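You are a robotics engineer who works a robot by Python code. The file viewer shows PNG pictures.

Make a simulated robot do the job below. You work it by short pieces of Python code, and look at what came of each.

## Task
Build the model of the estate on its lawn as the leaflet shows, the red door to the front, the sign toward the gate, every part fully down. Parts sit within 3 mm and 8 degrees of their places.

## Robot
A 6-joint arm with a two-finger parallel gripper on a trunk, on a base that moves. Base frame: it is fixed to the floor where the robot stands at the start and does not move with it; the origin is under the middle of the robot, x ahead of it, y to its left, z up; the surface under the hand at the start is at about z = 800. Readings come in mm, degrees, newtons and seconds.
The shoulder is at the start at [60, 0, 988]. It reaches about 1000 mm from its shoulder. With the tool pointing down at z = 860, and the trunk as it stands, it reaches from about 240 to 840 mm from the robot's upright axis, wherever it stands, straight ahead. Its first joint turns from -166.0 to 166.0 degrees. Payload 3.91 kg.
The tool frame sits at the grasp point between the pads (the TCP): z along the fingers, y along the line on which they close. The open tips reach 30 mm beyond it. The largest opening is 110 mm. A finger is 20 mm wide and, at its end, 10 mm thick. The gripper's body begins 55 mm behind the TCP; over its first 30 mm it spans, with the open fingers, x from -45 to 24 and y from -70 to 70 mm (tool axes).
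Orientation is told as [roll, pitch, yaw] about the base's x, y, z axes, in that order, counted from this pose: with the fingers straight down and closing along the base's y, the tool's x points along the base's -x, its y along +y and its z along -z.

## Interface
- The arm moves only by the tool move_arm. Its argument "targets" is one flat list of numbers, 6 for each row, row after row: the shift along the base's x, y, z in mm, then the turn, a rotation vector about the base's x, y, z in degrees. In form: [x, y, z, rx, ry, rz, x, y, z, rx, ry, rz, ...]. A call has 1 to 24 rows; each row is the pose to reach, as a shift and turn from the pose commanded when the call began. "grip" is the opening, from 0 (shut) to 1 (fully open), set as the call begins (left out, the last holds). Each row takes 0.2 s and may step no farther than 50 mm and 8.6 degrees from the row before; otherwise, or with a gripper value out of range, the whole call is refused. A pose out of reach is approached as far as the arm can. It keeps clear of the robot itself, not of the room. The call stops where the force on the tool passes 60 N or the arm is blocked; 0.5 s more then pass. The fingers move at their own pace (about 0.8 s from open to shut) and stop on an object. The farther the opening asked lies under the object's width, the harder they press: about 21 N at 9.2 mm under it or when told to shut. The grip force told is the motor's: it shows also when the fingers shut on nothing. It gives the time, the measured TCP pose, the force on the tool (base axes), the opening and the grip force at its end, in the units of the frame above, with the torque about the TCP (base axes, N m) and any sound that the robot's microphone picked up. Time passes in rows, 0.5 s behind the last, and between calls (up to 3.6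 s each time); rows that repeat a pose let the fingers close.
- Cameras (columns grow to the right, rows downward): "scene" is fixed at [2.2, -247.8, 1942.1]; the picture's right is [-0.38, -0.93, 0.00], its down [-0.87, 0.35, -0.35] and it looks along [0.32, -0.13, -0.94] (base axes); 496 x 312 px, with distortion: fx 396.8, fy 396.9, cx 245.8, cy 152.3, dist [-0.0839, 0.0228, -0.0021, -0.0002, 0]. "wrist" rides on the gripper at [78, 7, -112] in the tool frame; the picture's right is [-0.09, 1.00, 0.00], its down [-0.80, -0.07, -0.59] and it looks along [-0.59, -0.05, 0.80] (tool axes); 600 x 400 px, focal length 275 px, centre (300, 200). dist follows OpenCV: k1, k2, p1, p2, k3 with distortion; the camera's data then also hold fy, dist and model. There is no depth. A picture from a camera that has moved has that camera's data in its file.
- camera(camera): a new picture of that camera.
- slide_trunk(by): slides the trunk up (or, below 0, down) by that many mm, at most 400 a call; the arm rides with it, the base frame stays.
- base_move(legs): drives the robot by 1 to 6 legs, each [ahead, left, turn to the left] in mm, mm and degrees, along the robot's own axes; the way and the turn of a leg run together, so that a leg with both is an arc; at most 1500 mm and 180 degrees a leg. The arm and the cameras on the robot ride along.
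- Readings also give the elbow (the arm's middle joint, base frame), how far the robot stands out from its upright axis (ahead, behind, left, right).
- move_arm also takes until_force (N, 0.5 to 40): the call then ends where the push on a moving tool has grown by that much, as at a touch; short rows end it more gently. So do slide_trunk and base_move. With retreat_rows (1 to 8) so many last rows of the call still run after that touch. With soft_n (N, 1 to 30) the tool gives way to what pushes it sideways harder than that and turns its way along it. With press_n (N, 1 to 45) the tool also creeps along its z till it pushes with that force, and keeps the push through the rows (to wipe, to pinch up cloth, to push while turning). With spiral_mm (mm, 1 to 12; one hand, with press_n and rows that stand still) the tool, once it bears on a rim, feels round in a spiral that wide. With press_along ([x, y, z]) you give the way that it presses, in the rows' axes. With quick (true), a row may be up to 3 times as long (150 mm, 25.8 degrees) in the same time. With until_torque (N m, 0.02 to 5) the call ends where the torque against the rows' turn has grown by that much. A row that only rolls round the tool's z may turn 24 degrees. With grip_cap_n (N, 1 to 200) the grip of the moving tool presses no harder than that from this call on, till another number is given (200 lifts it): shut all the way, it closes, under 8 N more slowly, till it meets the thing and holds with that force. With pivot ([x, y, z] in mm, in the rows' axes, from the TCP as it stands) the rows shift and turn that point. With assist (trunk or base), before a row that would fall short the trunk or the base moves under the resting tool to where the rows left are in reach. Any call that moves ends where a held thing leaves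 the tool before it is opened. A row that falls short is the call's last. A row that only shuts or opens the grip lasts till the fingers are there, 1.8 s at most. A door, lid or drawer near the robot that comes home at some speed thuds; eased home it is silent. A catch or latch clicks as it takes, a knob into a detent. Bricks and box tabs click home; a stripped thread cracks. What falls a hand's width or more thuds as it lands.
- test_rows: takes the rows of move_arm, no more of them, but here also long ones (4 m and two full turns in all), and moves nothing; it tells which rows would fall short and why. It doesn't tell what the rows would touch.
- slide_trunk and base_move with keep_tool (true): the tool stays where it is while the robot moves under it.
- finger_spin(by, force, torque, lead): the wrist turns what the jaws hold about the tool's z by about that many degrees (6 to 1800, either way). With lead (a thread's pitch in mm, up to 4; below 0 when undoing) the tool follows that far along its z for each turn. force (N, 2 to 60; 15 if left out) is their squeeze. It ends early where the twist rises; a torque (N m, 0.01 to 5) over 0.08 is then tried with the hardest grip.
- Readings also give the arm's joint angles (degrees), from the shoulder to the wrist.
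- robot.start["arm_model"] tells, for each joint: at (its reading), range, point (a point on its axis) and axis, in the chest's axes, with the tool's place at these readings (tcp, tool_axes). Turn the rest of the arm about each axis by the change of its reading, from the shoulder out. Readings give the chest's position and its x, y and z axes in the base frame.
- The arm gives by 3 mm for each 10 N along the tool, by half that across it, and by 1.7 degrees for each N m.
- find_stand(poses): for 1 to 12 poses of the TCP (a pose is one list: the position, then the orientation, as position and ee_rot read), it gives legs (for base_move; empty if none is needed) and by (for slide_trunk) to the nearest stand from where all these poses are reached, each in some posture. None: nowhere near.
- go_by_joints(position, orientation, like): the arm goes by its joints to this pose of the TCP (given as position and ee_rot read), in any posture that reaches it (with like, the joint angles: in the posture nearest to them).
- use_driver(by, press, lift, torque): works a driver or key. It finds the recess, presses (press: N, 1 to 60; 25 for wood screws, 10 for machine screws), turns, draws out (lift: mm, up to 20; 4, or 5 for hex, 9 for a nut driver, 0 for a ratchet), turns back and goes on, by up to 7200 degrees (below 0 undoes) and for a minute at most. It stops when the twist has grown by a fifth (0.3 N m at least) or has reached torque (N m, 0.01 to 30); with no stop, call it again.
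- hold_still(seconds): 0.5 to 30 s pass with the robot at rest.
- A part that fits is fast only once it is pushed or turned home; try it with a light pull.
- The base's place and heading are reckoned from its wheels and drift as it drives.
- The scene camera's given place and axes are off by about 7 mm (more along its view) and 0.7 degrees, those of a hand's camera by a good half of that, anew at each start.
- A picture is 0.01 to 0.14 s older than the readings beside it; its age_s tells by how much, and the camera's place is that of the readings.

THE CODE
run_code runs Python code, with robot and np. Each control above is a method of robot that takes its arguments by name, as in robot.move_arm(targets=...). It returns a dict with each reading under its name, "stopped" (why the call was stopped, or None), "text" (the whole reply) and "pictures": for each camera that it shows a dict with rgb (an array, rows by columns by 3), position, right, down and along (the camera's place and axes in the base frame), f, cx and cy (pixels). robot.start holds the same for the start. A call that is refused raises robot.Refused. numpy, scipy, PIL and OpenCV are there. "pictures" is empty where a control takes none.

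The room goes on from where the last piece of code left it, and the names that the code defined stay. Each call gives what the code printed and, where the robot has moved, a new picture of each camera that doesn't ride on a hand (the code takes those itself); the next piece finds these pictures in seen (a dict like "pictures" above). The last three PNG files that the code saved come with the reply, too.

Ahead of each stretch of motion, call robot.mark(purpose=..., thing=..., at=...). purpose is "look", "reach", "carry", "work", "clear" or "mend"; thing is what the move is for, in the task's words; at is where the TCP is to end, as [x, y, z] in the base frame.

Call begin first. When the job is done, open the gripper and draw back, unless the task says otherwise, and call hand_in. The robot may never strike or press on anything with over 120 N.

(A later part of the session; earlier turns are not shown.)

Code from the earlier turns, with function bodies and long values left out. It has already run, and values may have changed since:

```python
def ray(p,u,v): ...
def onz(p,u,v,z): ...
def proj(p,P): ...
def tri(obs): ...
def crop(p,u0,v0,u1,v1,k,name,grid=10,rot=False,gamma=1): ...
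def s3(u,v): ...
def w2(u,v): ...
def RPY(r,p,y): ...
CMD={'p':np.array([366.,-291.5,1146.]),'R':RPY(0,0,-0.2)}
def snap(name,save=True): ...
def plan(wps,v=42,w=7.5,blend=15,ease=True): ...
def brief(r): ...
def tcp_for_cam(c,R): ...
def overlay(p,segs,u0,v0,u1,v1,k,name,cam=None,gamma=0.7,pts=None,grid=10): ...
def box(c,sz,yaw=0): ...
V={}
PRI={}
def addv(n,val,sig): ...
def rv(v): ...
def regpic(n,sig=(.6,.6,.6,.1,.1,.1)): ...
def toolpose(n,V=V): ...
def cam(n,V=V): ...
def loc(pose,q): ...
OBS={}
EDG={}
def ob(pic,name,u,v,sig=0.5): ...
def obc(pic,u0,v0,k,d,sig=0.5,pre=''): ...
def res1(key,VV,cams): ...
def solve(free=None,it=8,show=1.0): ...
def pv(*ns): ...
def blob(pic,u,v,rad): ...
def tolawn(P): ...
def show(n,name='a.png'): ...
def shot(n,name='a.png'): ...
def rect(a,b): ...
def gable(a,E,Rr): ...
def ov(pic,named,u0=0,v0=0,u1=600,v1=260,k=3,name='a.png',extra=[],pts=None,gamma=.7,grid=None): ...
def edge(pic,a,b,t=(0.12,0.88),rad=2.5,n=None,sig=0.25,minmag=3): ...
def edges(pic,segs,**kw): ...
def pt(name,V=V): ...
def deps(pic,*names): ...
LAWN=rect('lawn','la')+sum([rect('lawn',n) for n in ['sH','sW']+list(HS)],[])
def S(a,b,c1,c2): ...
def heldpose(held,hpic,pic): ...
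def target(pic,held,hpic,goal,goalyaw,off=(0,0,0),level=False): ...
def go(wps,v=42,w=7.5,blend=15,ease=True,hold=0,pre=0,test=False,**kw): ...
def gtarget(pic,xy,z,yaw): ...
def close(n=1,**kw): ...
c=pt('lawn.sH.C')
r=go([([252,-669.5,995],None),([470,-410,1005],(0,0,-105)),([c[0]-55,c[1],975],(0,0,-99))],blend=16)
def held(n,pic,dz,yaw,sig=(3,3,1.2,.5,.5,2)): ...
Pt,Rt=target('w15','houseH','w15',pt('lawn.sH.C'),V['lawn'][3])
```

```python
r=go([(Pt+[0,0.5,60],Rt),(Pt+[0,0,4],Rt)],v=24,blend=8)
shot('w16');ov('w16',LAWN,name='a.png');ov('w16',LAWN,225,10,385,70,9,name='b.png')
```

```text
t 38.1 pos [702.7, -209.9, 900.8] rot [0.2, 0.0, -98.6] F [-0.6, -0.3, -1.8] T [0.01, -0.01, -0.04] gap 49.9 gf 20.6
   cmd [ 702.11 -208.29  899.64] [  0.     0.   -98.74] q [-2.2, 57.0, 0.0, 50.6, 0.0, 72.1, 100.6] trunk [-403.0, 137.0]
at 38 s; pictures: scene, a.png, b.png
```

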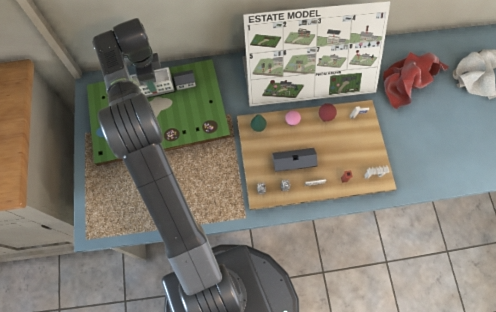

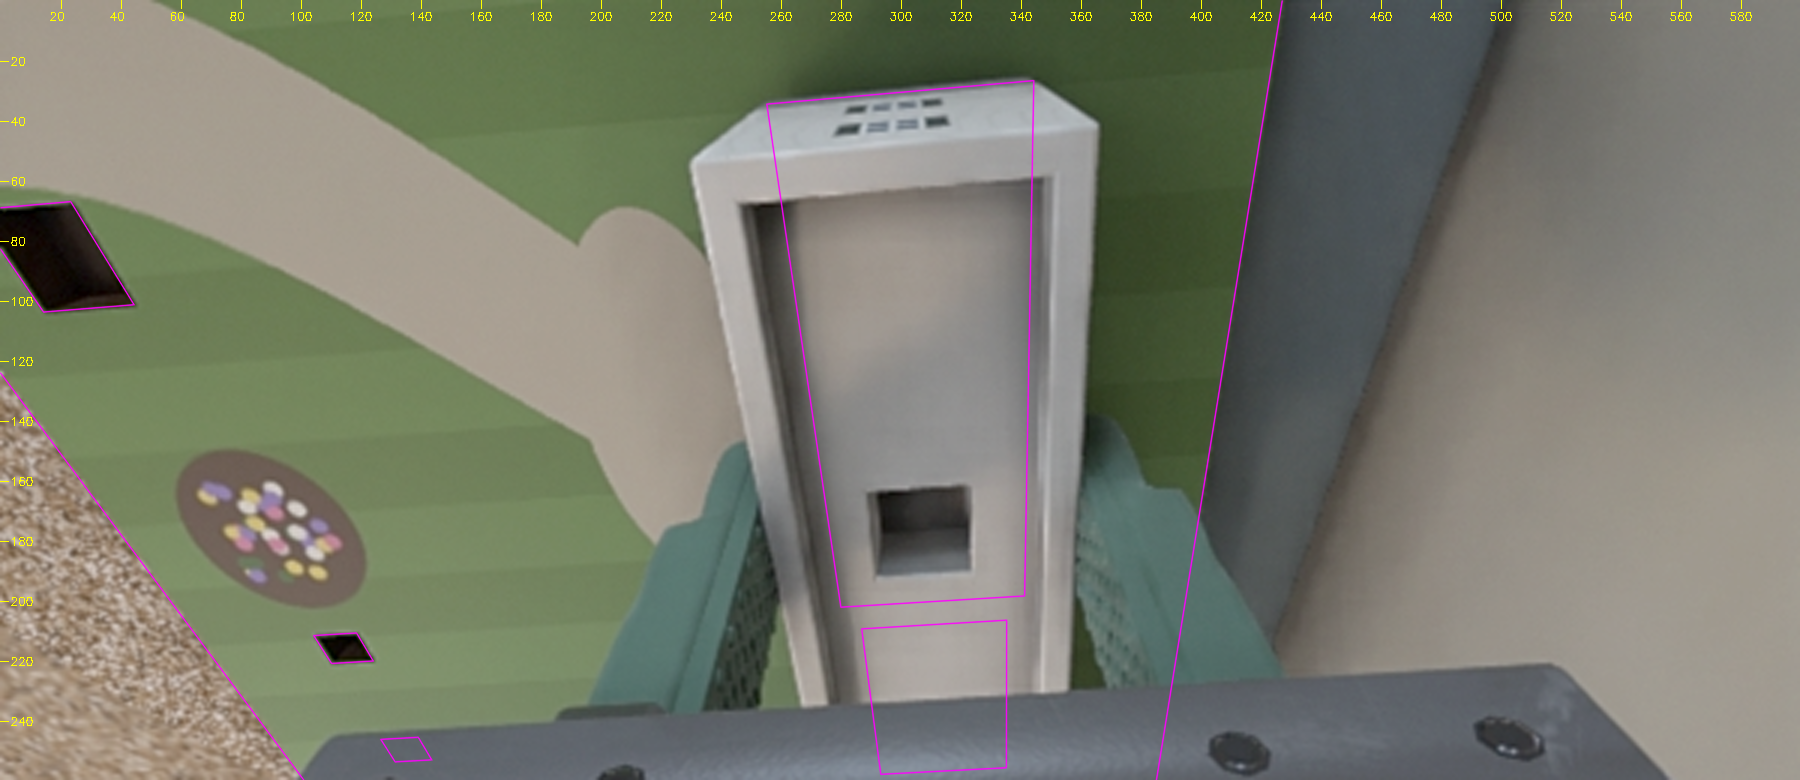

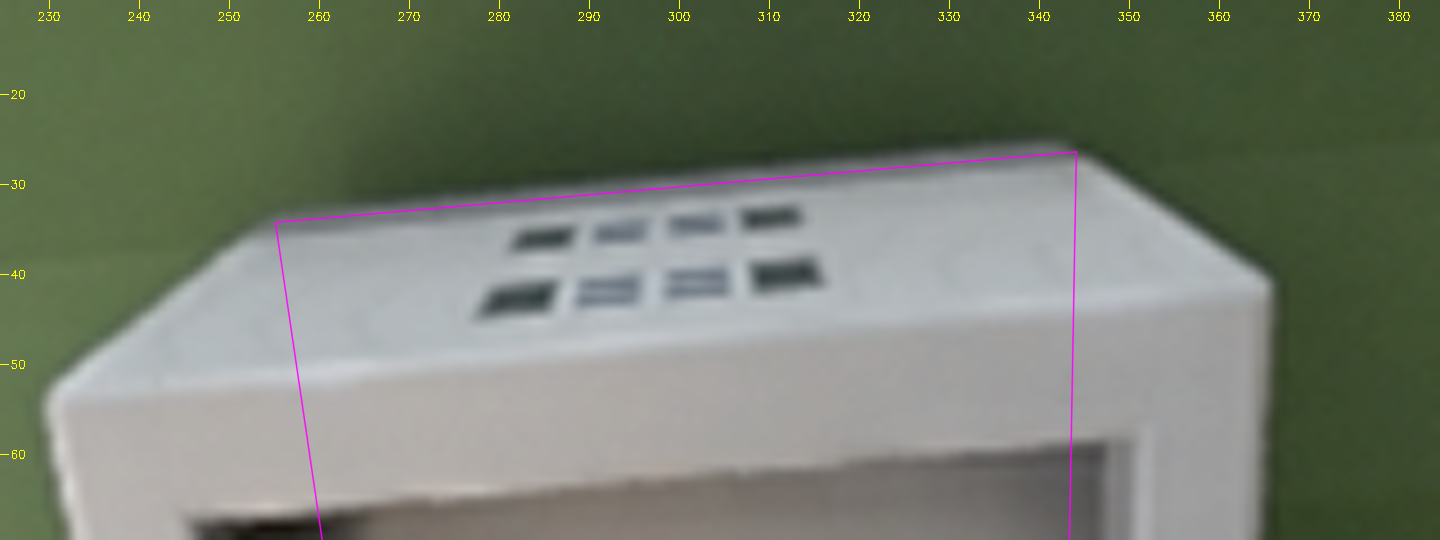

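```python
for k in [k for k in EDG if '.hB.' in k[1]]: EDG.pop(k)
OBS.pop(('w15','houseH.hT.FL'))
PRI['hB']=(np.array([49.7,119.7,0]),np.array([.4,.4,1e-6]))
obc('w15',225,10,9,{'houseH.hB.FL':(268,214),'houseH.hB.BL':(1062,142)},.35)
for k in range(2):
    edges('w16',[S('lawn','sPR','BL','BR'),S('lawn','sPR','FR','BR')]+rect('lawn','sA1'),t=(.2,.8),rad=2)
    edges('w16',[S('lawn','sPR','BL','FL'),S('lawn','sPR','FR','FL')],t=(.1,.5),rad=2)
    edges('w16',[S('lawn','la','BL','BR')],t=(.36,.57),rad=2)
    solve(show=1.25)
pv('he','lawn','la','sH','sPR','sA1','houseH','hT','hB','d_w15','d_w16')
Pt,Rt=target('w16','houseH','w15',pt('lawn.sH.C'),V['lawn'][3])
```

```text
rms 0.46429065833909877
   ('w15', 'houseH.hT.BL') [-0.04 -1.28]
rms 0.4641364899332709
   ('w15', 'houseH.hT.BL') [-0.04 -1.28]
he [-4.4  -4.68  2.96  0.07  0.04 -0.31] +- [0.39 0.26 0.81 0.07 0.08 0.07]
lawn [ 634.69 -190.55  825.17   -9.04] +- [0.4  0.53 0.93 0.08]
la [279.77 418.26   0.  ] +- [0.56 1.   0.  ]
sH [ 50.86 120.74   0.    70.03  -9.22] +- [0.16 0.37 0.   0.2  0.5 ]
sPR [  20.89   20.78    0.   -109.91   34.45] +- [0.15 0.12 0.   0.29 0.51]
sA1 [  12.59   10.44    0.   -100.03  -73.53] +- [0.19 0.2  0.   0.26 0.49]
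houseH [ 648.33 -212.78  904.42    0.08   -0.1    -9.33] +- [0.38 0.46 0.81 0.22 0.17 0.13]
hT [ 49.84 120.11  66.28] +- [0.16 0.36 0.55]
hB [ 49.44 119.61   0.  ] +- [0.25 0.36 0.  ]
d_w15 [ 0.47 -0.47  0.31 -0.01 -0.04  0.  ] +- [0.39 0.4  0.36 0.08 0.08 0.07]
d_w16 [-0.09  0.26  0.13 -0.    0.01  0.01] +- [0.4  0.41 0.37 0.08 0.09 0.08]
goal - part [ 0.43 -1.74 -3.98] dyaw -0.12721410019446822 part rpy [-0.   -0.24 -8.91]
target [ 702.54 -210.03  895.65] [  0.     0.   -98.87]
at 38 s; pictures: none, as the robot has not moved
```

```python
def insert(Pt,Rt,depth,f=8,top=2.5,v=2.2):
    r=go([(Pt+[0,0,top],Rt),(Pt+[0,0,-depth-4.5],None)],v=v,blend=0,until_force=f)
    print('sank',Pt[2]-CMD['p'][2]);return r
r=insert(Pt,Rt,12)
shot('w17');ov('w17',LAWN,name='a.png');ov('w17',LAWN,225,10,385,70,9,name='b.png')
```

```text
t 41.1 pos [702.6, -209.9, 883.5] rot [0.2, 0.1, -98.6] F [0.3, 0.0, -0.2] T [-0.03, 0.06, 0.01] gap 49.9 gf 20.7
   > stopped in row 12: the force on the tool changed by as much as was asked; the commanded pose now lies on the row's line, as far along as the tool got
   cmd [ 702.54 -210.03  882.71] [  0.     0.   -98.87] q [-2.0, 58.2, 0.0, 51.1, 0.1, 70.3, 100.4] trunk [-403.0, 137.0]
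sank 12.947688571260528
at 41 s; pictures: scene, a.png, b.png
```

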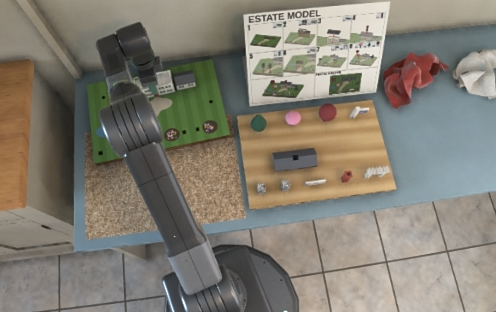

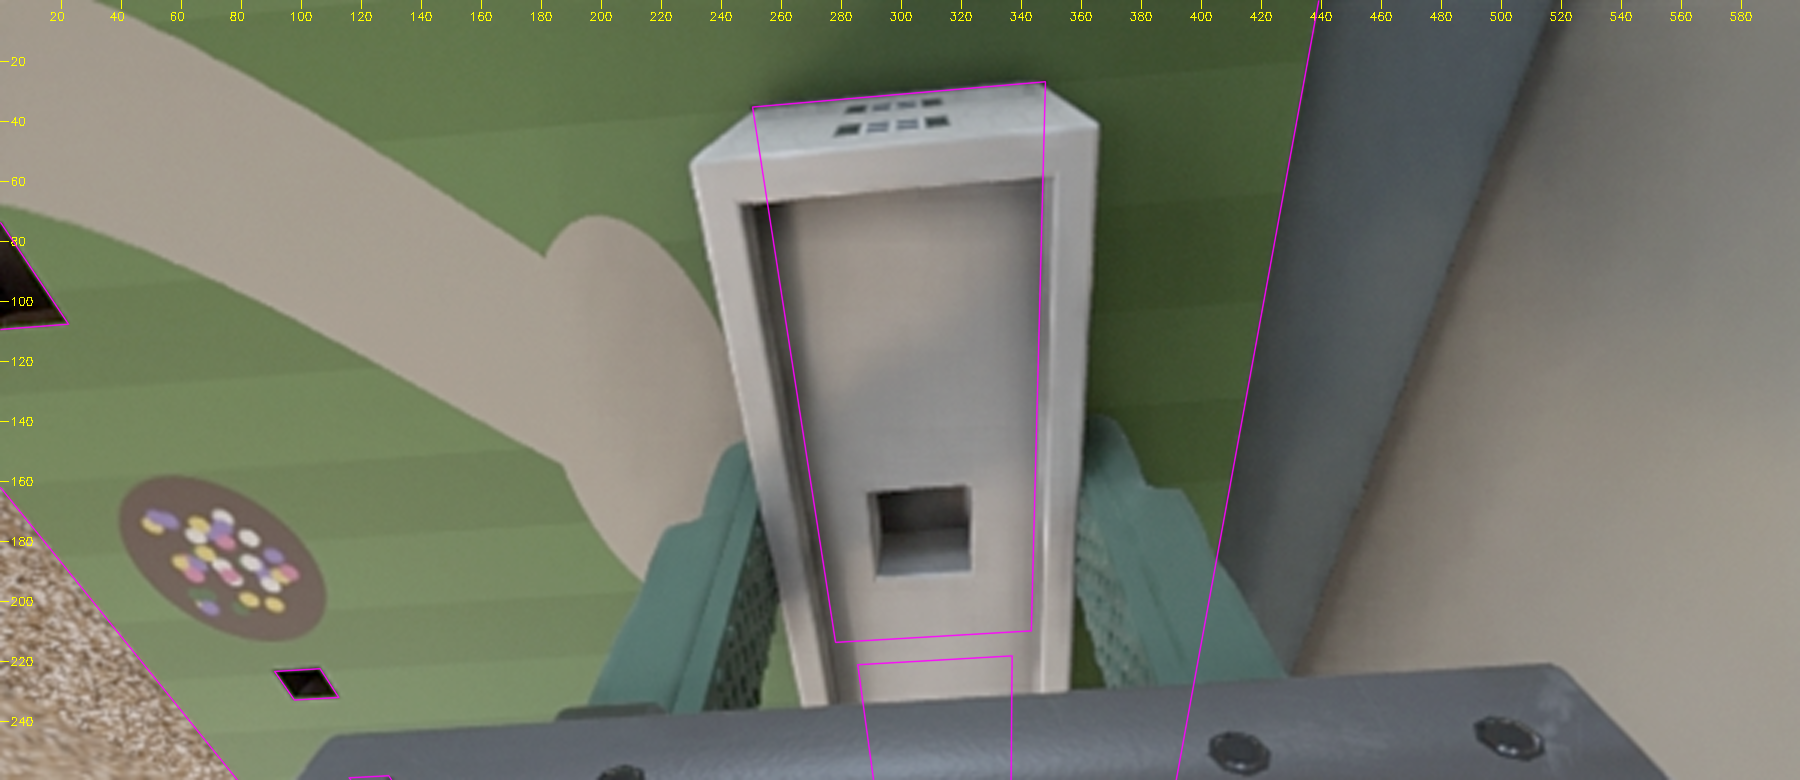

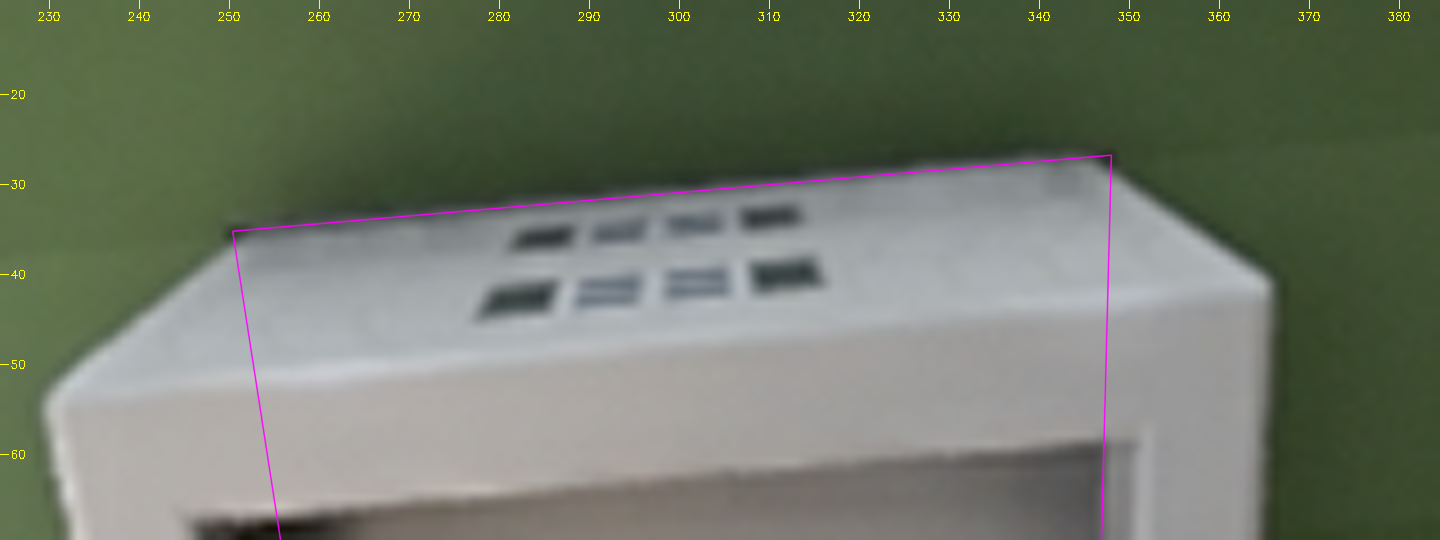

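```python
robot.mark(purpose='clear',thing='the house',at=[702,-210,945])
r=go([(CMD['p']+[0,0,62],None)],grip=74/110,pre=1,v=30)
shot('w18')
addv('house2',list(pt('lawn.sH.C')-[0,0,12])+[V['lawn'][3]],[1,1,1.5,.5])
ov('w18',rect('house2','hT')+rect('house2','hI')+rect('house2','hH')+LAWN[:4]+LAWN[12:],name='b.png')
robot.mark(purpose='reach',thing='the roof',at=[314,-525,848])
r=go([([520,-340,985],(0,0,-101)),([V['roof'][0],V['roof'][1],975],(0,0,V['roof'][2]-90)),([V['roof'][0],V['roof'][1],905],None)],blend=14)
shot('w19');ov('w19',gable('roof','rE','rR')+rect('roof','rH'))
```

```text
t 42.9 pos [702.5, -209.6, 946.9] rot [0.2, 0.1, -98.6] F [0.4, -0.7, 0.2] T [-0.01, -0.03, 0.02] gap 73.9 gf 0.1
   cmd [ 702.54 -210.03  944.71] [  0.     0.   -98.87] q [-2.1, 54.6, 0.0, 47.4, 0.1, 77.6, 100.5] trunk [-403.0, 137.0]
t 47.1 pos [312.2, -524.0, 906.8] rot [-0.2, 0.2, -104.4] F [-0.6, -0.2, 0.0] T [0.0, 0.03, -0.03] gap 73.9 gf 0.1
   cmd [ 313.64 -524.95  905.  ] [   0.      0.   -104.57] q [43.7, 33.4, 0.0, 94.7, 0.0, 52.1, 60.6] trunk [-403.0, 137.0]
at 47 s; pictures: scene, b.png, a.png
```

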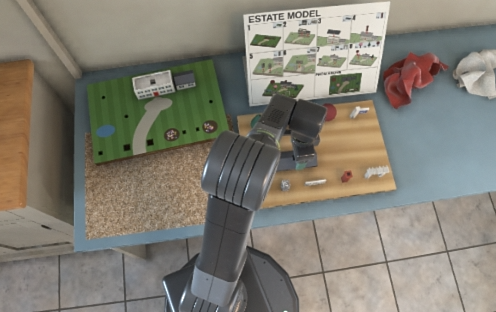

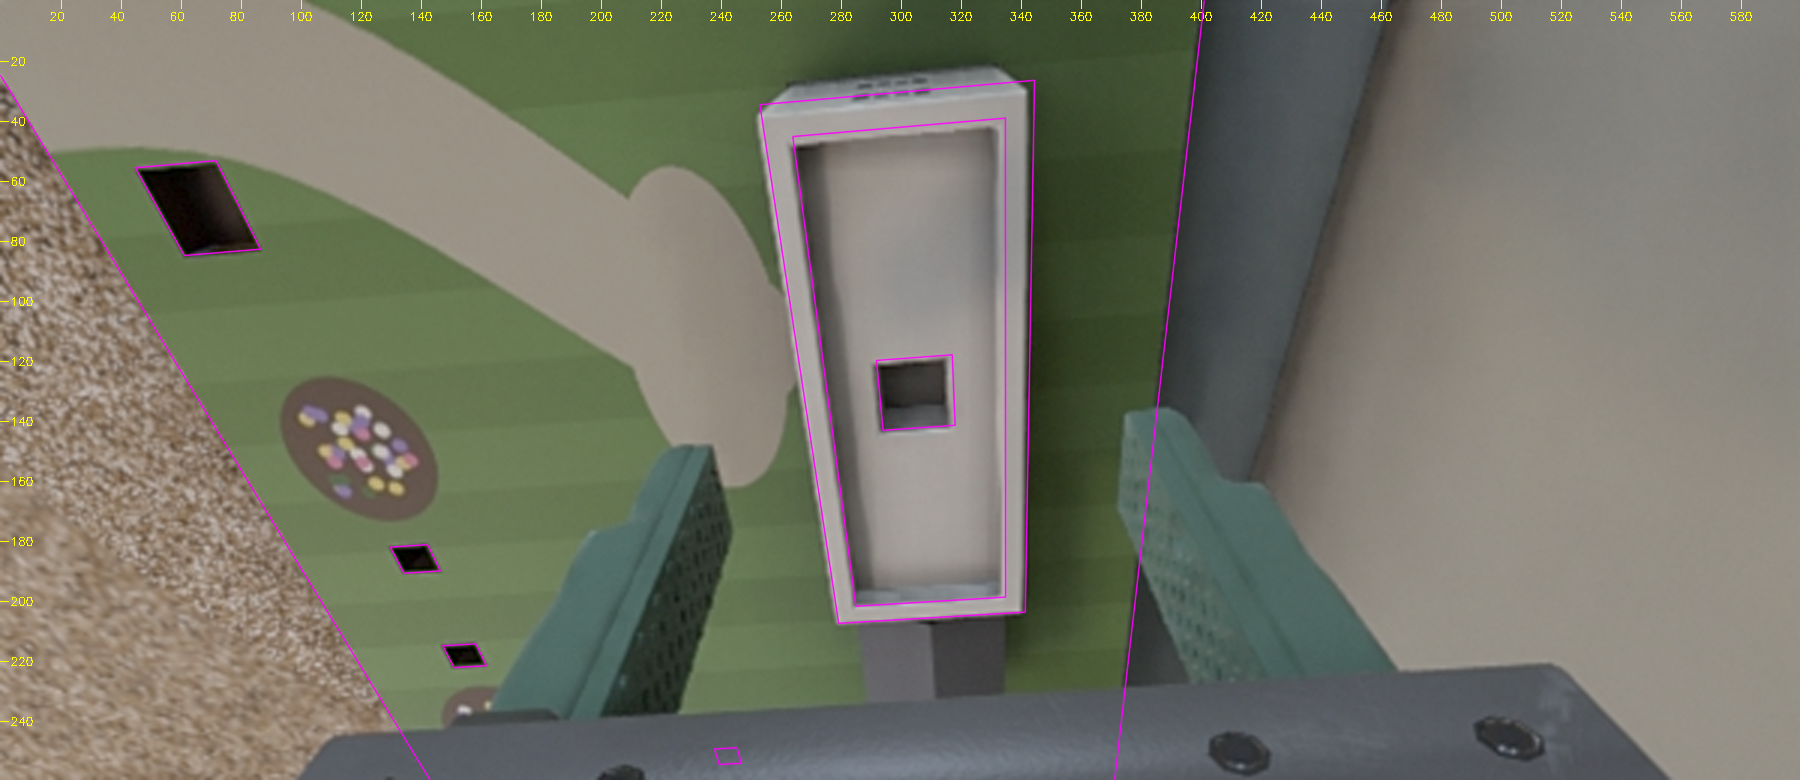

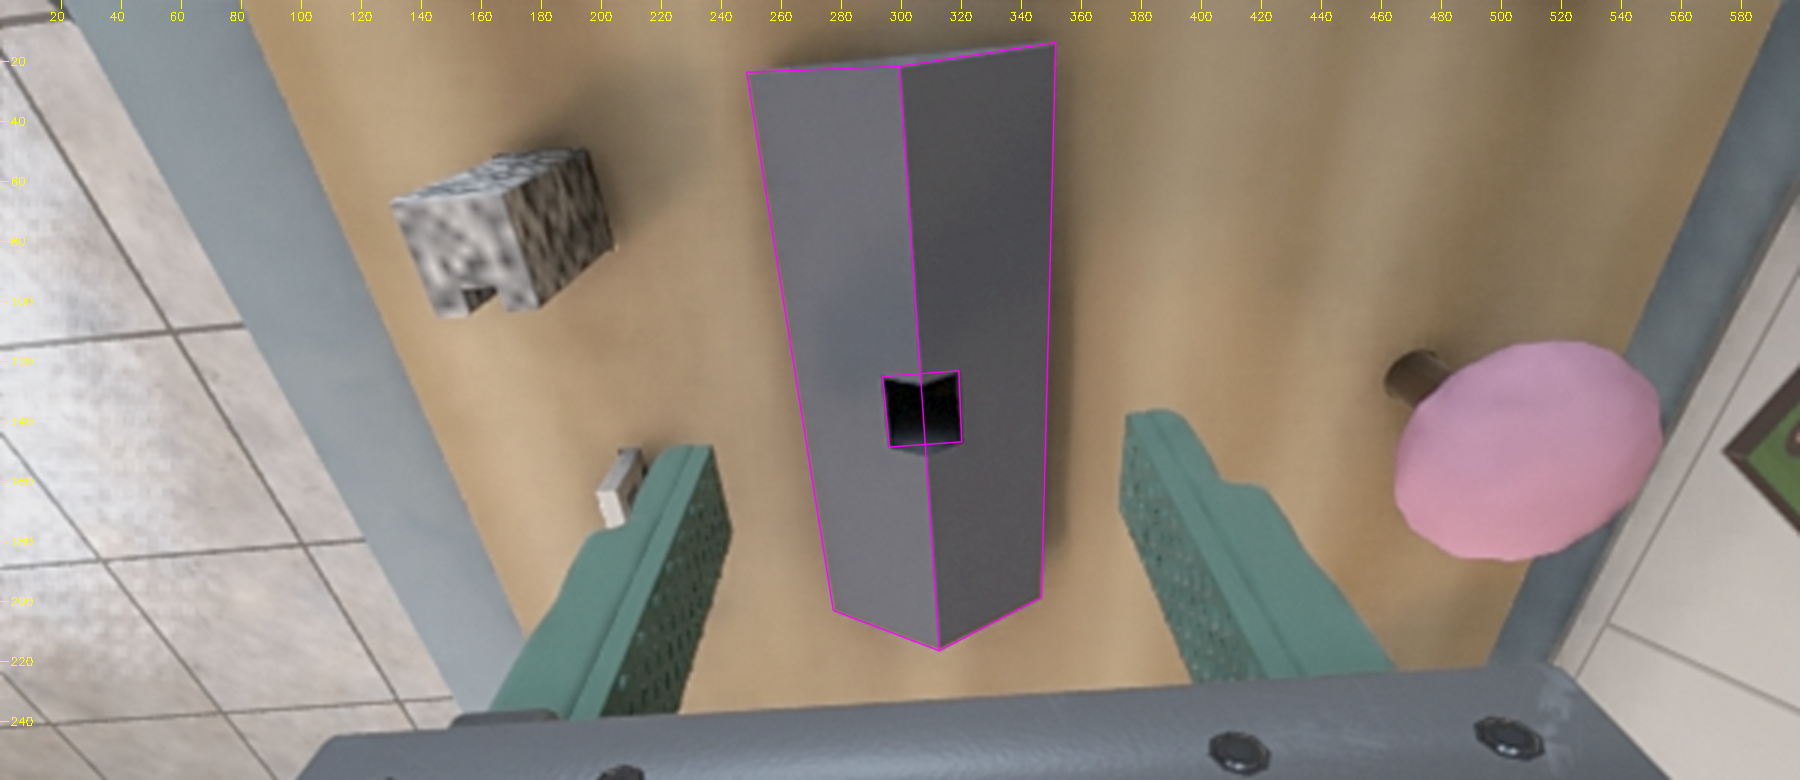

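```python
for k in range(2):
    rad=3.5-1.5*k
    edges('w18',rect('lawn','sPR')+rect('lawn','sA1')+rect('lawn','sA2'),t=(.2,.8),rad=2)
    edges('w18',[S('lawn','la','BL','BR')],t=(.37,.53),rad=2)
    edges('w18',[S('house2','hT','FL','FR'),S('house2','hT','BL','BR'),S('house2','hT','FR','BR'),S('house2','hI','FL','BL'),S('house2','hI','FL','FR')]+rect('house2','hH'),rad=rad)
    edges('w19',gable('roof','rE','rR')[:3]+[('roof.rE.FR','roof.rR.R'),('roof.rE.BR','roof.rR.R')],rad=2)
    solve(show=1.3)
pv('he','tray','lawn','house2','roof','rE','rR','d_w18','d_w19');print(pt('lawn.sH.C'))
Pt,Rt=gtarget('w19',V['roof'],V['tray'][2]+33,V['roof'][2]-90)
r=go([(Pt,Rt)],v=20)
if not r['stopped'] and abs(r['ft_force'][2])<3:
    r=close()
shot('w20');ov('w20',gable('roof','rE','rR')+rect('roof','rH'))
```

```text
rms 0.46517248273291045
   ('w15', 'houseH.hT.BL') [-0.04 -1.5 ]
rms 0.4650662479659854
   ('w15', 'houseH.hT.BL') [-0.04 -1.52]
he [-4.36 -4.67  2.75  0.08  0.05 -0.31] +- [0.37 0.24 0.78 0.07 0.08 0.06]
tray [ 317.05 -595.67  815.77  -14.54] +- [0.59 0.61 0.76 0.11]
lawn [ 634.59 -190.55  825.33   -9.03] +- [0.35 0.52 0.87 0.08]
house2 [ 701.83 -211.36  812.56   -8.89] +- [0.33 0.41 0.77 0.16]
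roof [ 313.64 -524.93  -14.58] +- [0.3  0.33 0.1 ]
rE [ 58.28 128.52  13.39] +- [0.21 0.37 0.64]
rR [  0.   128.08  33.9 ] +- [0.   0.36 0.61]
d_w18 [ 0.61  0.37  0.68  0.02 -0.01  0.01] +- [0.35 0.37 0.34 0.08 0.09 0.07]
d_w19 [-0.13  0.06  0.1  -0.    0.    0.01] +- [0.34 0.43 0.47 0.1  0.09 0.09]
[ 702.27 -210.65  825.33]
cmd-actual [ 0.99 -0.72 -0.46] dyaw 0.07265796554618476 -> [ 314.62 -525.64  848.31]
t 48.5 pos [313.3, -526.1, 850.2] rot [-0.3, 0.2, -104.4] F [0.2, 0.0, 0.2] T [-0.01, 0.0, 0.0] gap 73.9 gf 0.0
   cmd [ 314.62 -525.64  848.31] [   0.      0.   -104.65] q [43.7, 39.7, 0.0, 96.6, 0.0, 43.9, 60.6] trunk [-403.0, 137.0]
t 49.7 pos [312.8, -526.3, 850.3] rot [0.0, 0.3, -104.5] F [1.2, 1.7, 2.5] T [-0.05, 0.0, -0.01] gap 57.5 gf 21.0
   > mean force: [0.09, 0.45, 0.59]
   cmd [ 314.62 -525.64  848.31] [   0.      0.   -104.65] q [43.9, 39.7, 0.0, 96.6, 0.2, 43.7, 60.3] trunk [-403.0, 137.0]
at 50 s; pictures: scene, a.png
```

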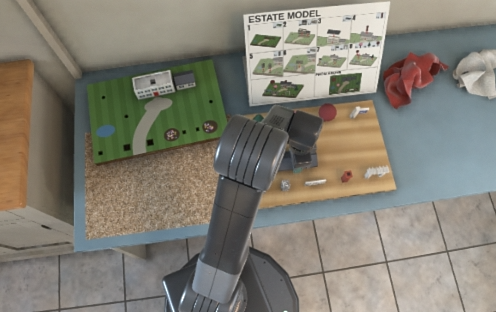

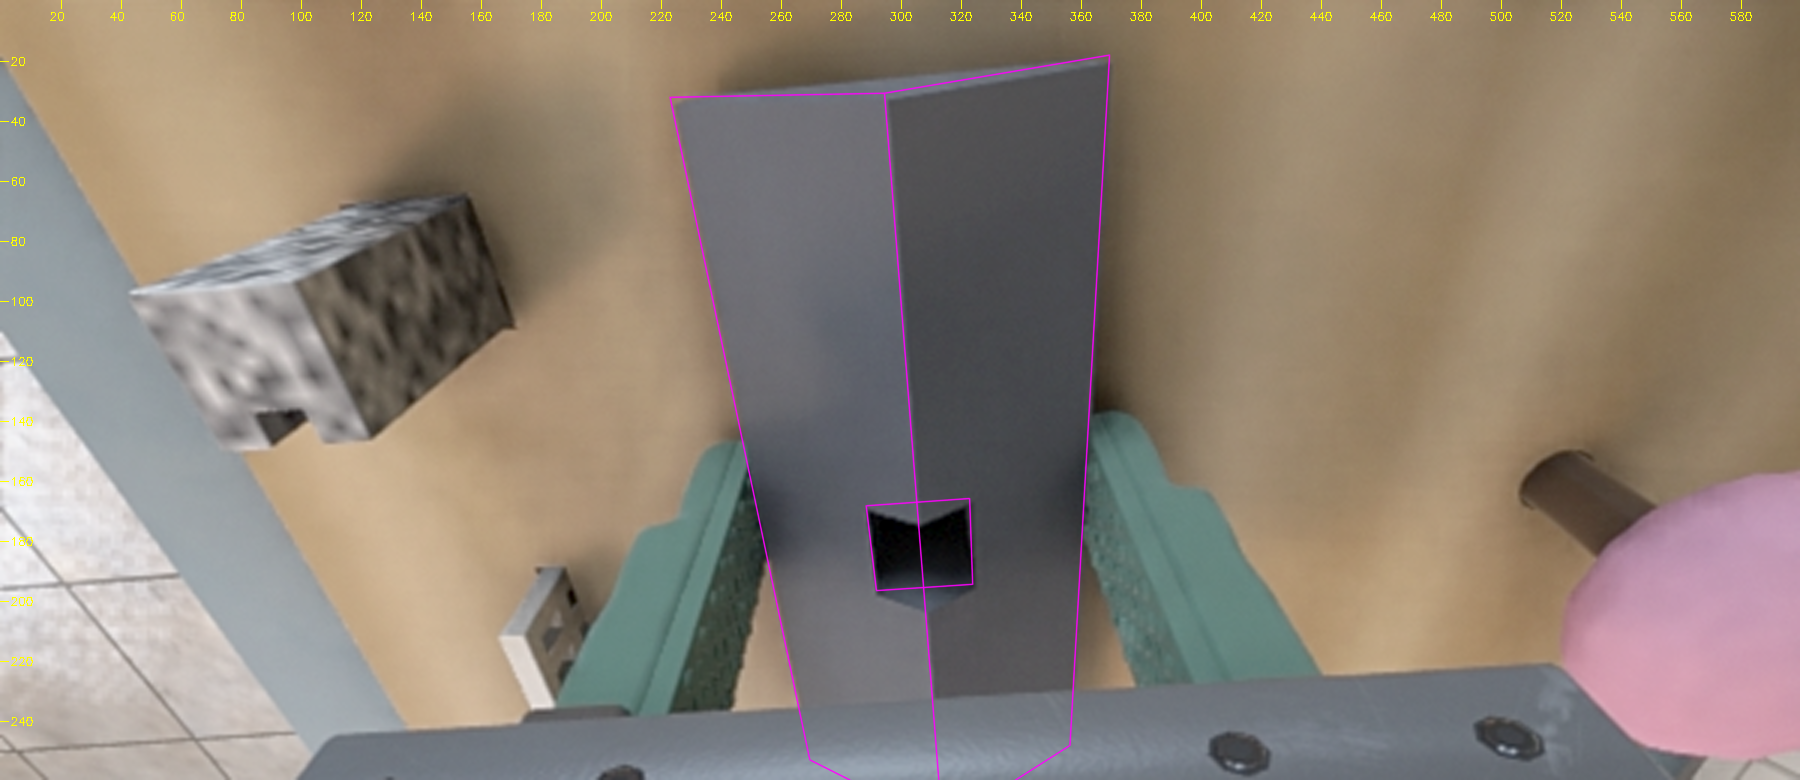

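```python
c=pt('house2.hT.C');print(c)
robot.mark(purpose='carry',thing='the roof',at=[float(c[0]),float(c[1]),905])
r=go([([318,-520,965],None),([c[0]-8,c[1]-6,975],(0,0,-98.9)),([c[0],c[1]+1,c[2]+33+6],None)],blend=16)
shot('w21')
held('roofH','w21',toolpose('w20')[0][2]-V['tray'][2],-9)
ov('w21',gable('roofH','rE','rR')+rect('roofH','rH')+LAWN[:4]+LAWN[12:])
```

```text
[ 701.83 -211.36  878.81]
t 53.9 pos [701.7, -211.5, 917.8] rot [0.0, 0.2, -99.1] F [-0.6, 0.0, -1.2] T [-0.03, -0.01, 0.05] gap 57.5 gf 20.9
   cmd [ 701.83 -210.36  917.81] [  0.    0.  -98.9] q [-1.9, 56.1, 0.0, 49.1, 0.2, 74.7, 100.8] trunk [-403.0, 137.0]
at 54 s; pictures: scene, a.png
```

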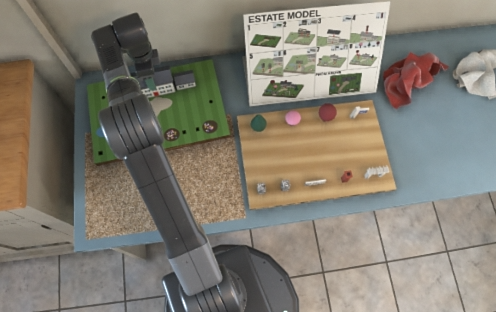

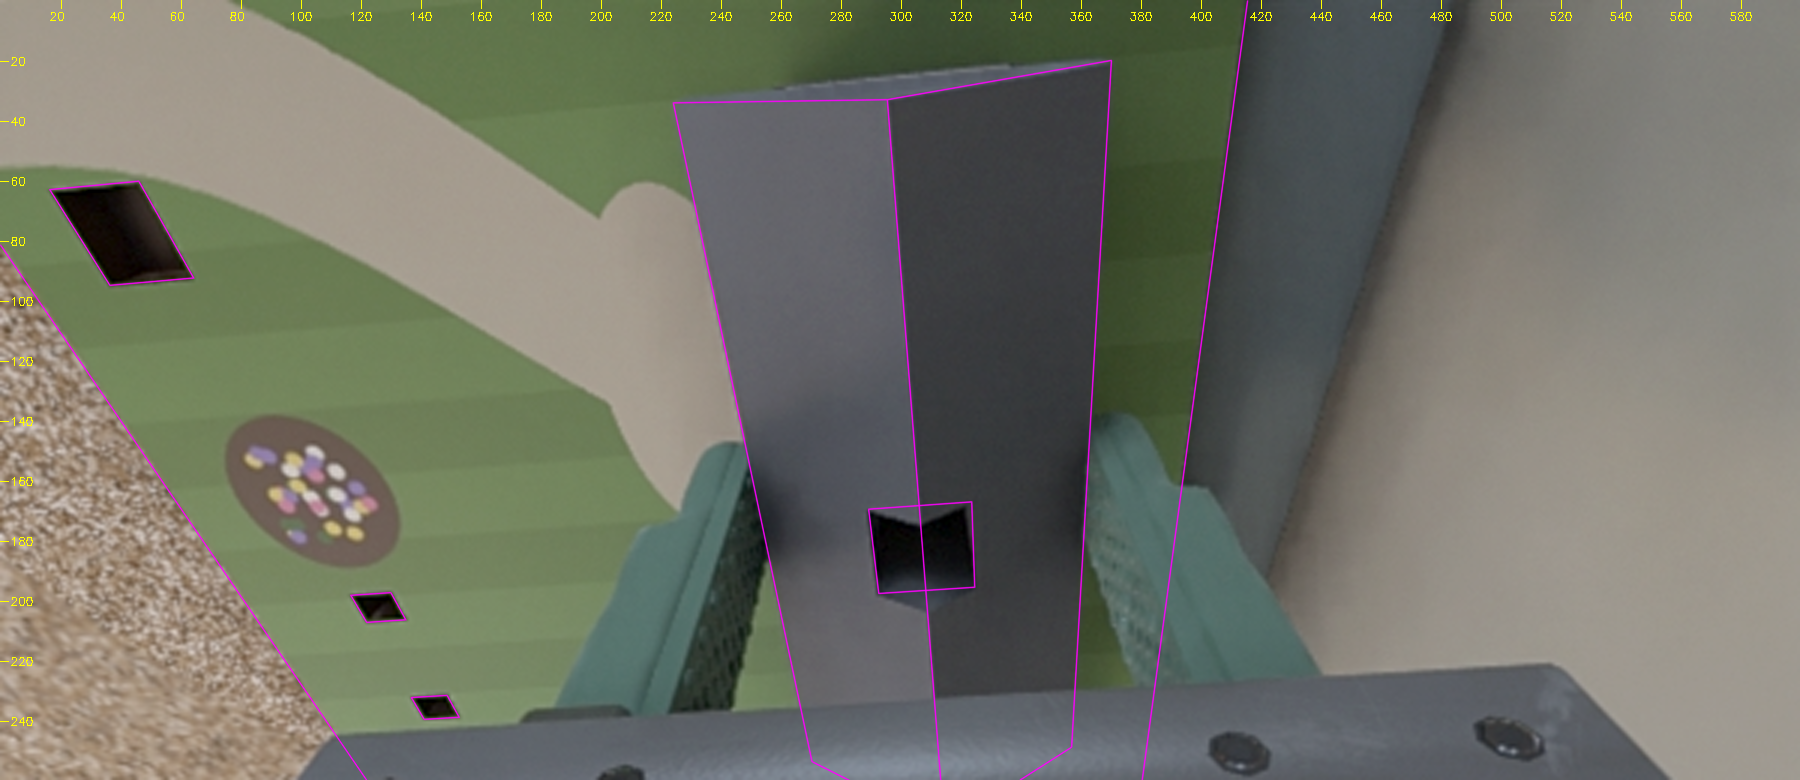

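```python
for k in range(2):
    edges('w21',rect('lawn','sPR')+rect('lawn','sA1')+rect('lawn','sA2'),t=(.2,.8),rad=2)
    edges('w21',[S('lawn','la','BL','BR')],t=(.37,.53),rad=2)
    edges('w21',gable('roofH','rE','rR')[:3],t=(.03,.4),rad=2)
    edges('w21',[('roofH.rE.BL','roofH.rR.L'),S('roofH','rH','FL','FR'),S('roofH','rH','BL','BR')],rad=2)
    edges('w19',[('roof.rE.BL','roof.rR.L'),S('roof','rH','FL','FR'),S('roof','rH','BL','BR')],rad=2)
    if k==0:
        addv('rHR',[0,16.6,34],[1e-6,2,1])
    for pic,o in (('w21','roofH'),('w19','roof')):
        edges(pic,[(f'{o}.rH.FL',f'{o}.rHR.L'),(f'{o}.rH.BL',f'{o}.rHR.L')],rad=2)
    solve(show=1.3)
pv('house2','roofH','rH','rHR','d_w21')
Pt,Rt=target('w21','roofH','w21',pt('house2.hT.C'),V['house2'][3])
```

```text
rms 0.4867096295963118
   ('w15', 'houseH.hT.BL') [-0.04 -1.48]
rms 0.4871757694903526
   ('w15', 'houseH.hT.BL') [-0.04 -1.48]
house2 [ 701.77 -211.36  812.42   -8.88] +- [0.3  0.4  0.7  0.16]
roofH [ 701.74 -210.41  885.37    0.05   -0.03   -9.33] +- [0.33 0.45 0.67 0.39 0.21 0.14]
rH [16.25 16.49 28.26] +- [0.12 0.29 0.58]
rHR [ 0.   16.53 33.84] +- [0.   0.9  0.83]
d_w21 [ 0.25  0.11  0.24  0.    0.   -0.04] +- [0.33 0.35 0.31 0.07 0.08 0.07]
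goal - part [ 0.03 -0.95 -6.67] dyaw 0.44775286637515066 part rpy [ 0.05 -0.03 -9.33]
target [ 701.86 -211.31  911.14] [  0.     0.   -98.45]
at 54 s; pictures: none, as the robot has not moved
```

```python
r=insert(Pt,Rt,6.5,top=3,v=2.0)
shot('w22');ov('w22',LAWN[:4]+LAWN[12:])
```

```text
t 56.7 pos [701.1, -210.4, 907.3] rot [-0.1, 0.2, -98.7] F [0.3, -0.9, 0.0] T [-0.02, -0.02, 0.0] gap 57.5 gf 20.9
   > stopped in row 11: the force on the tool changed by as much as was asked; the commanded pose now lies on the row's line, as far along as the tool got
   cmd [ 701.86 -211.31  906.5 ] [  0.     0.   -98.45] q [-1.9, 56.9, 0.0, 49.6, 0.2, 73.4, 100.3] trunk [-403.0, 137.0]
sank 4.643789261636812
at 57 s; pictures: scene, a.png
```

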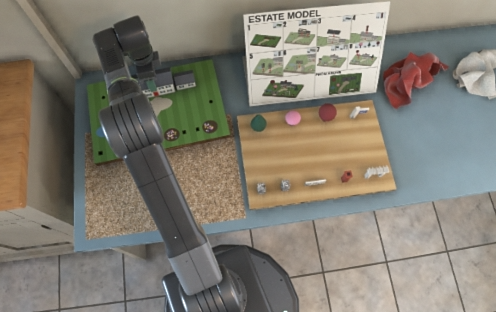

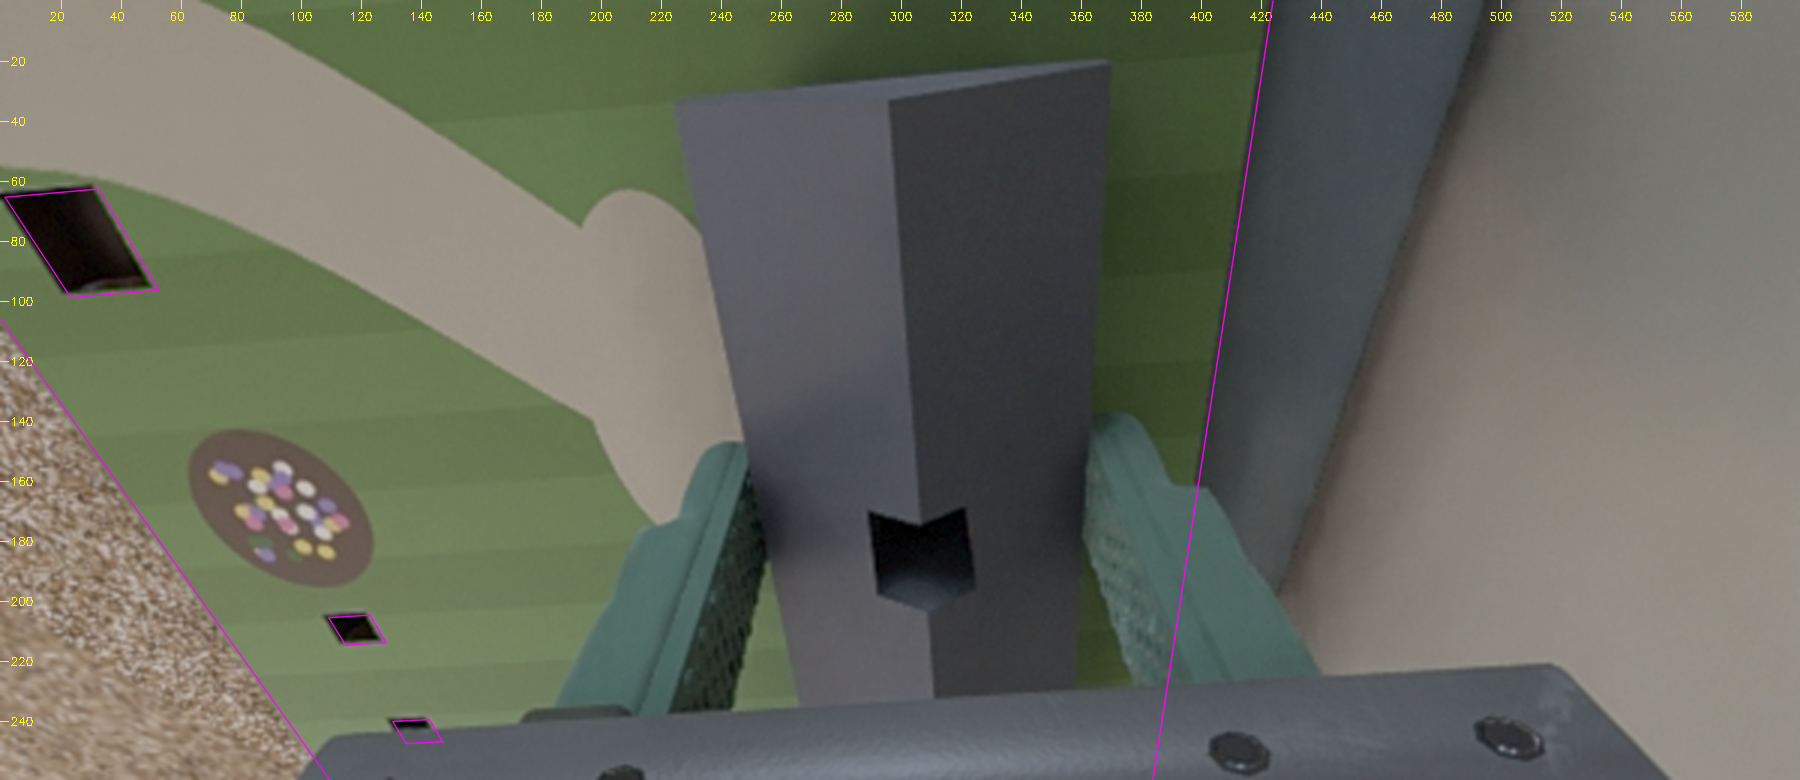

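```python
for k in range(2):
    edges('w22',rect('lawn','sPR')+rect('lawn','sA1'),t=(.2,.8),rad=3-k)
    edges('w22',[S('lawn','la','BL','BR')],t=(.37,.53),rad=2)
    solve(free=['d_w22'])
h,M=heldpose('roofH','w21','w22');print(h-pt('house2.hT.C'))
def ticks(o,rc,cs,zs):
    out=[]
    for c_ in cs:
        q=pt(f'{o}.{rc}.{c_}')
        for z in zs: out.append([q[0],q[1],V['tray'][2]+z])
    return out
ov('w1',[],160,10,190,75,16,'a.png',pts=ticks('roof','rE',['FL','BL'],[0,5,13.4]),gamma=.6)
ov('w4',[],365,0,405,75,14,'b.png',pts=ticks('roof','rE',['FR','BR'],[0,5,13.4]),gamma=.6)
addv('rU',[58.3,128.5,5],[1e-6,1e-6,5])
edges('w1',[S('roof','rU','FL','BL')],rad=1.5);edges('w3',[S('roof','rU','FR','BR')],rad=1.5,t=(.3,.7));edges('w4',[S('roof','rU','BR','FR')],t=(.2,.6),rad=1.5);edges('w0',[S('roof','rU','FL','BL')],t=(.3,.8),rad=1.5)
solve(show=1.3);pv('rU','rE','rR')
crop(seen['scene'],120,55,210,110,14,'c.png')
```

```text
rms 0.2894872963226831
rms 0.2803160726745449
[ 0.45  0.59 -5.5 ]
rms 0.4833311680623881
   ('w0', 'roof.rE.BL') [-1.67  0.55]
   ('w15', 'houseH.hT.BL') [-0.04 -1.5 ]
rU [ 58.3  128.5    6.53] +- [0.   0.   0.65]
rE [ 58.31 128.29  13.48] +- [0.18 0.29 0.58]
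rR [  0.   128.11  33.85] +- [0.   0.27 0.57]
at 57 s; pictures: a.png, b.png, c.png
```

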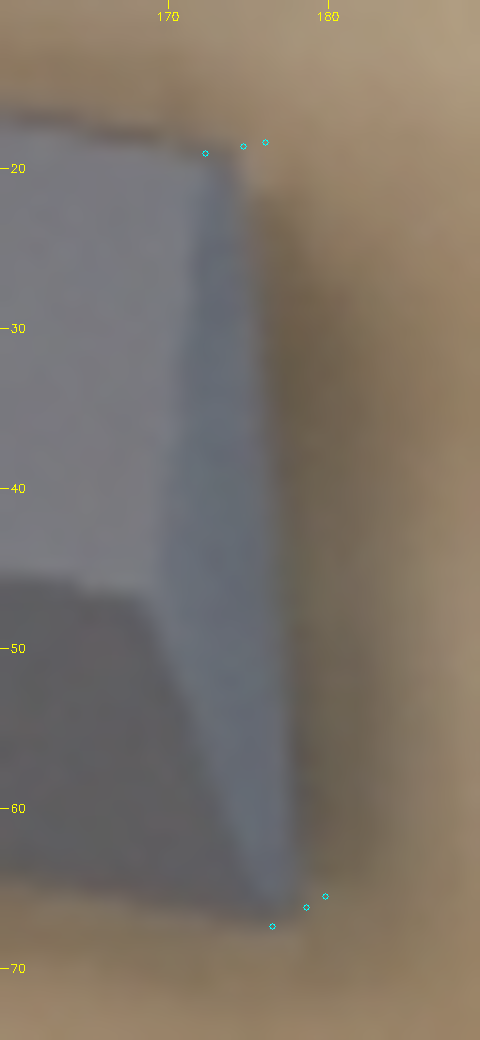

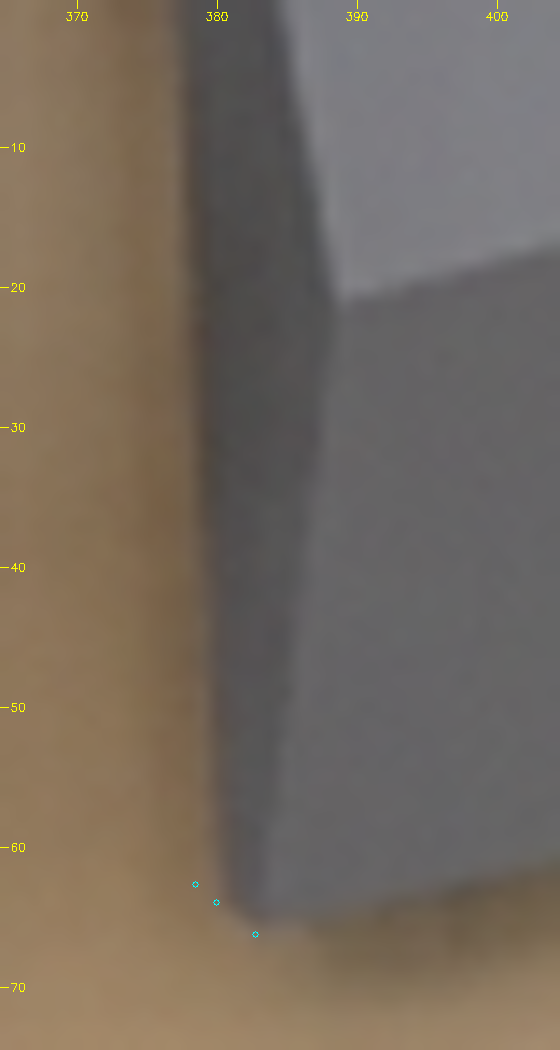

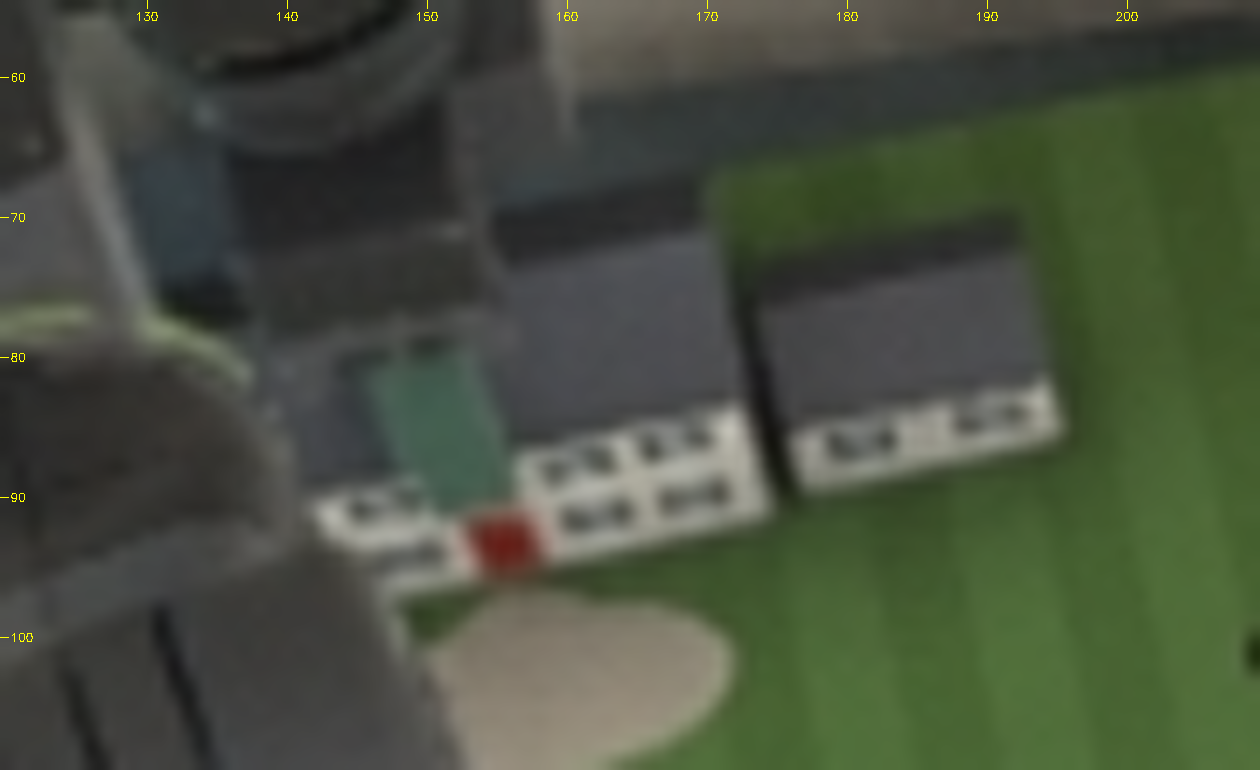

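```python
robot.mark(purpose='clear',thing='the roof',at=[702,-211,965])
r=go([(CMD['p']+[0,0,58],None)],grip=72/110,pre=1,v=30)
shot('w23')
addv('roof2',list(h)+[0,0,V['house2'][3]],[1,1,2,1,1,.5])
ov('w23',gable('roof2','rE','rR')+LAWN[:4]+LAWN[12:],name='b.png')
robot.mark(purpose='reach',thing='the chimney',at=[203,-638,888])
c=V['chim']
r=go([([500,-360,990],(0,0,-101)),([c[0]+10,c[1]+8,980],(0,0,c[2]-90)),([c[0]+.5,c[1]-.5,925],None)],blend=14,grip=40/110)
shot('w24');ov('w24',rect('chim','cT')+rect('chim','cB')+rect('tray','tr'))
```

```text
t 59.0 pos [701.7, -212.4, 963.7] rot [-0.2, 0.2, -98.7] F [-0.1, -0.2, -0.5] T [0.02, -0.03, -0.04] gap 71.6 gf 0.0
   cmd [ 701.86 -211.31  964.5 ] [  0.     0.   -98.45] q [-1.8, 53.8, 0.0, 46.0, 0.2, 80.2, 100.2] trunk [-403.0, 137.0]
t 63.8 pos [204.8, -637.8, 924.6] rot [0.3, -0.3, -104.6] F [-0.8, -0.2, 0.4] T [0.02, -0.02, 0.0] gap 39.6 gf 0.0
   cmd [ 203.57 -638.42  925.  ] [   0.      0.   -104.95] q [62.5, 36.3, 0.0, 85.6, 0.0, 57.7, 42.0] trunk [-403.0, 137.0]
at 64 s; pictures: scene, b.png, a.png
```

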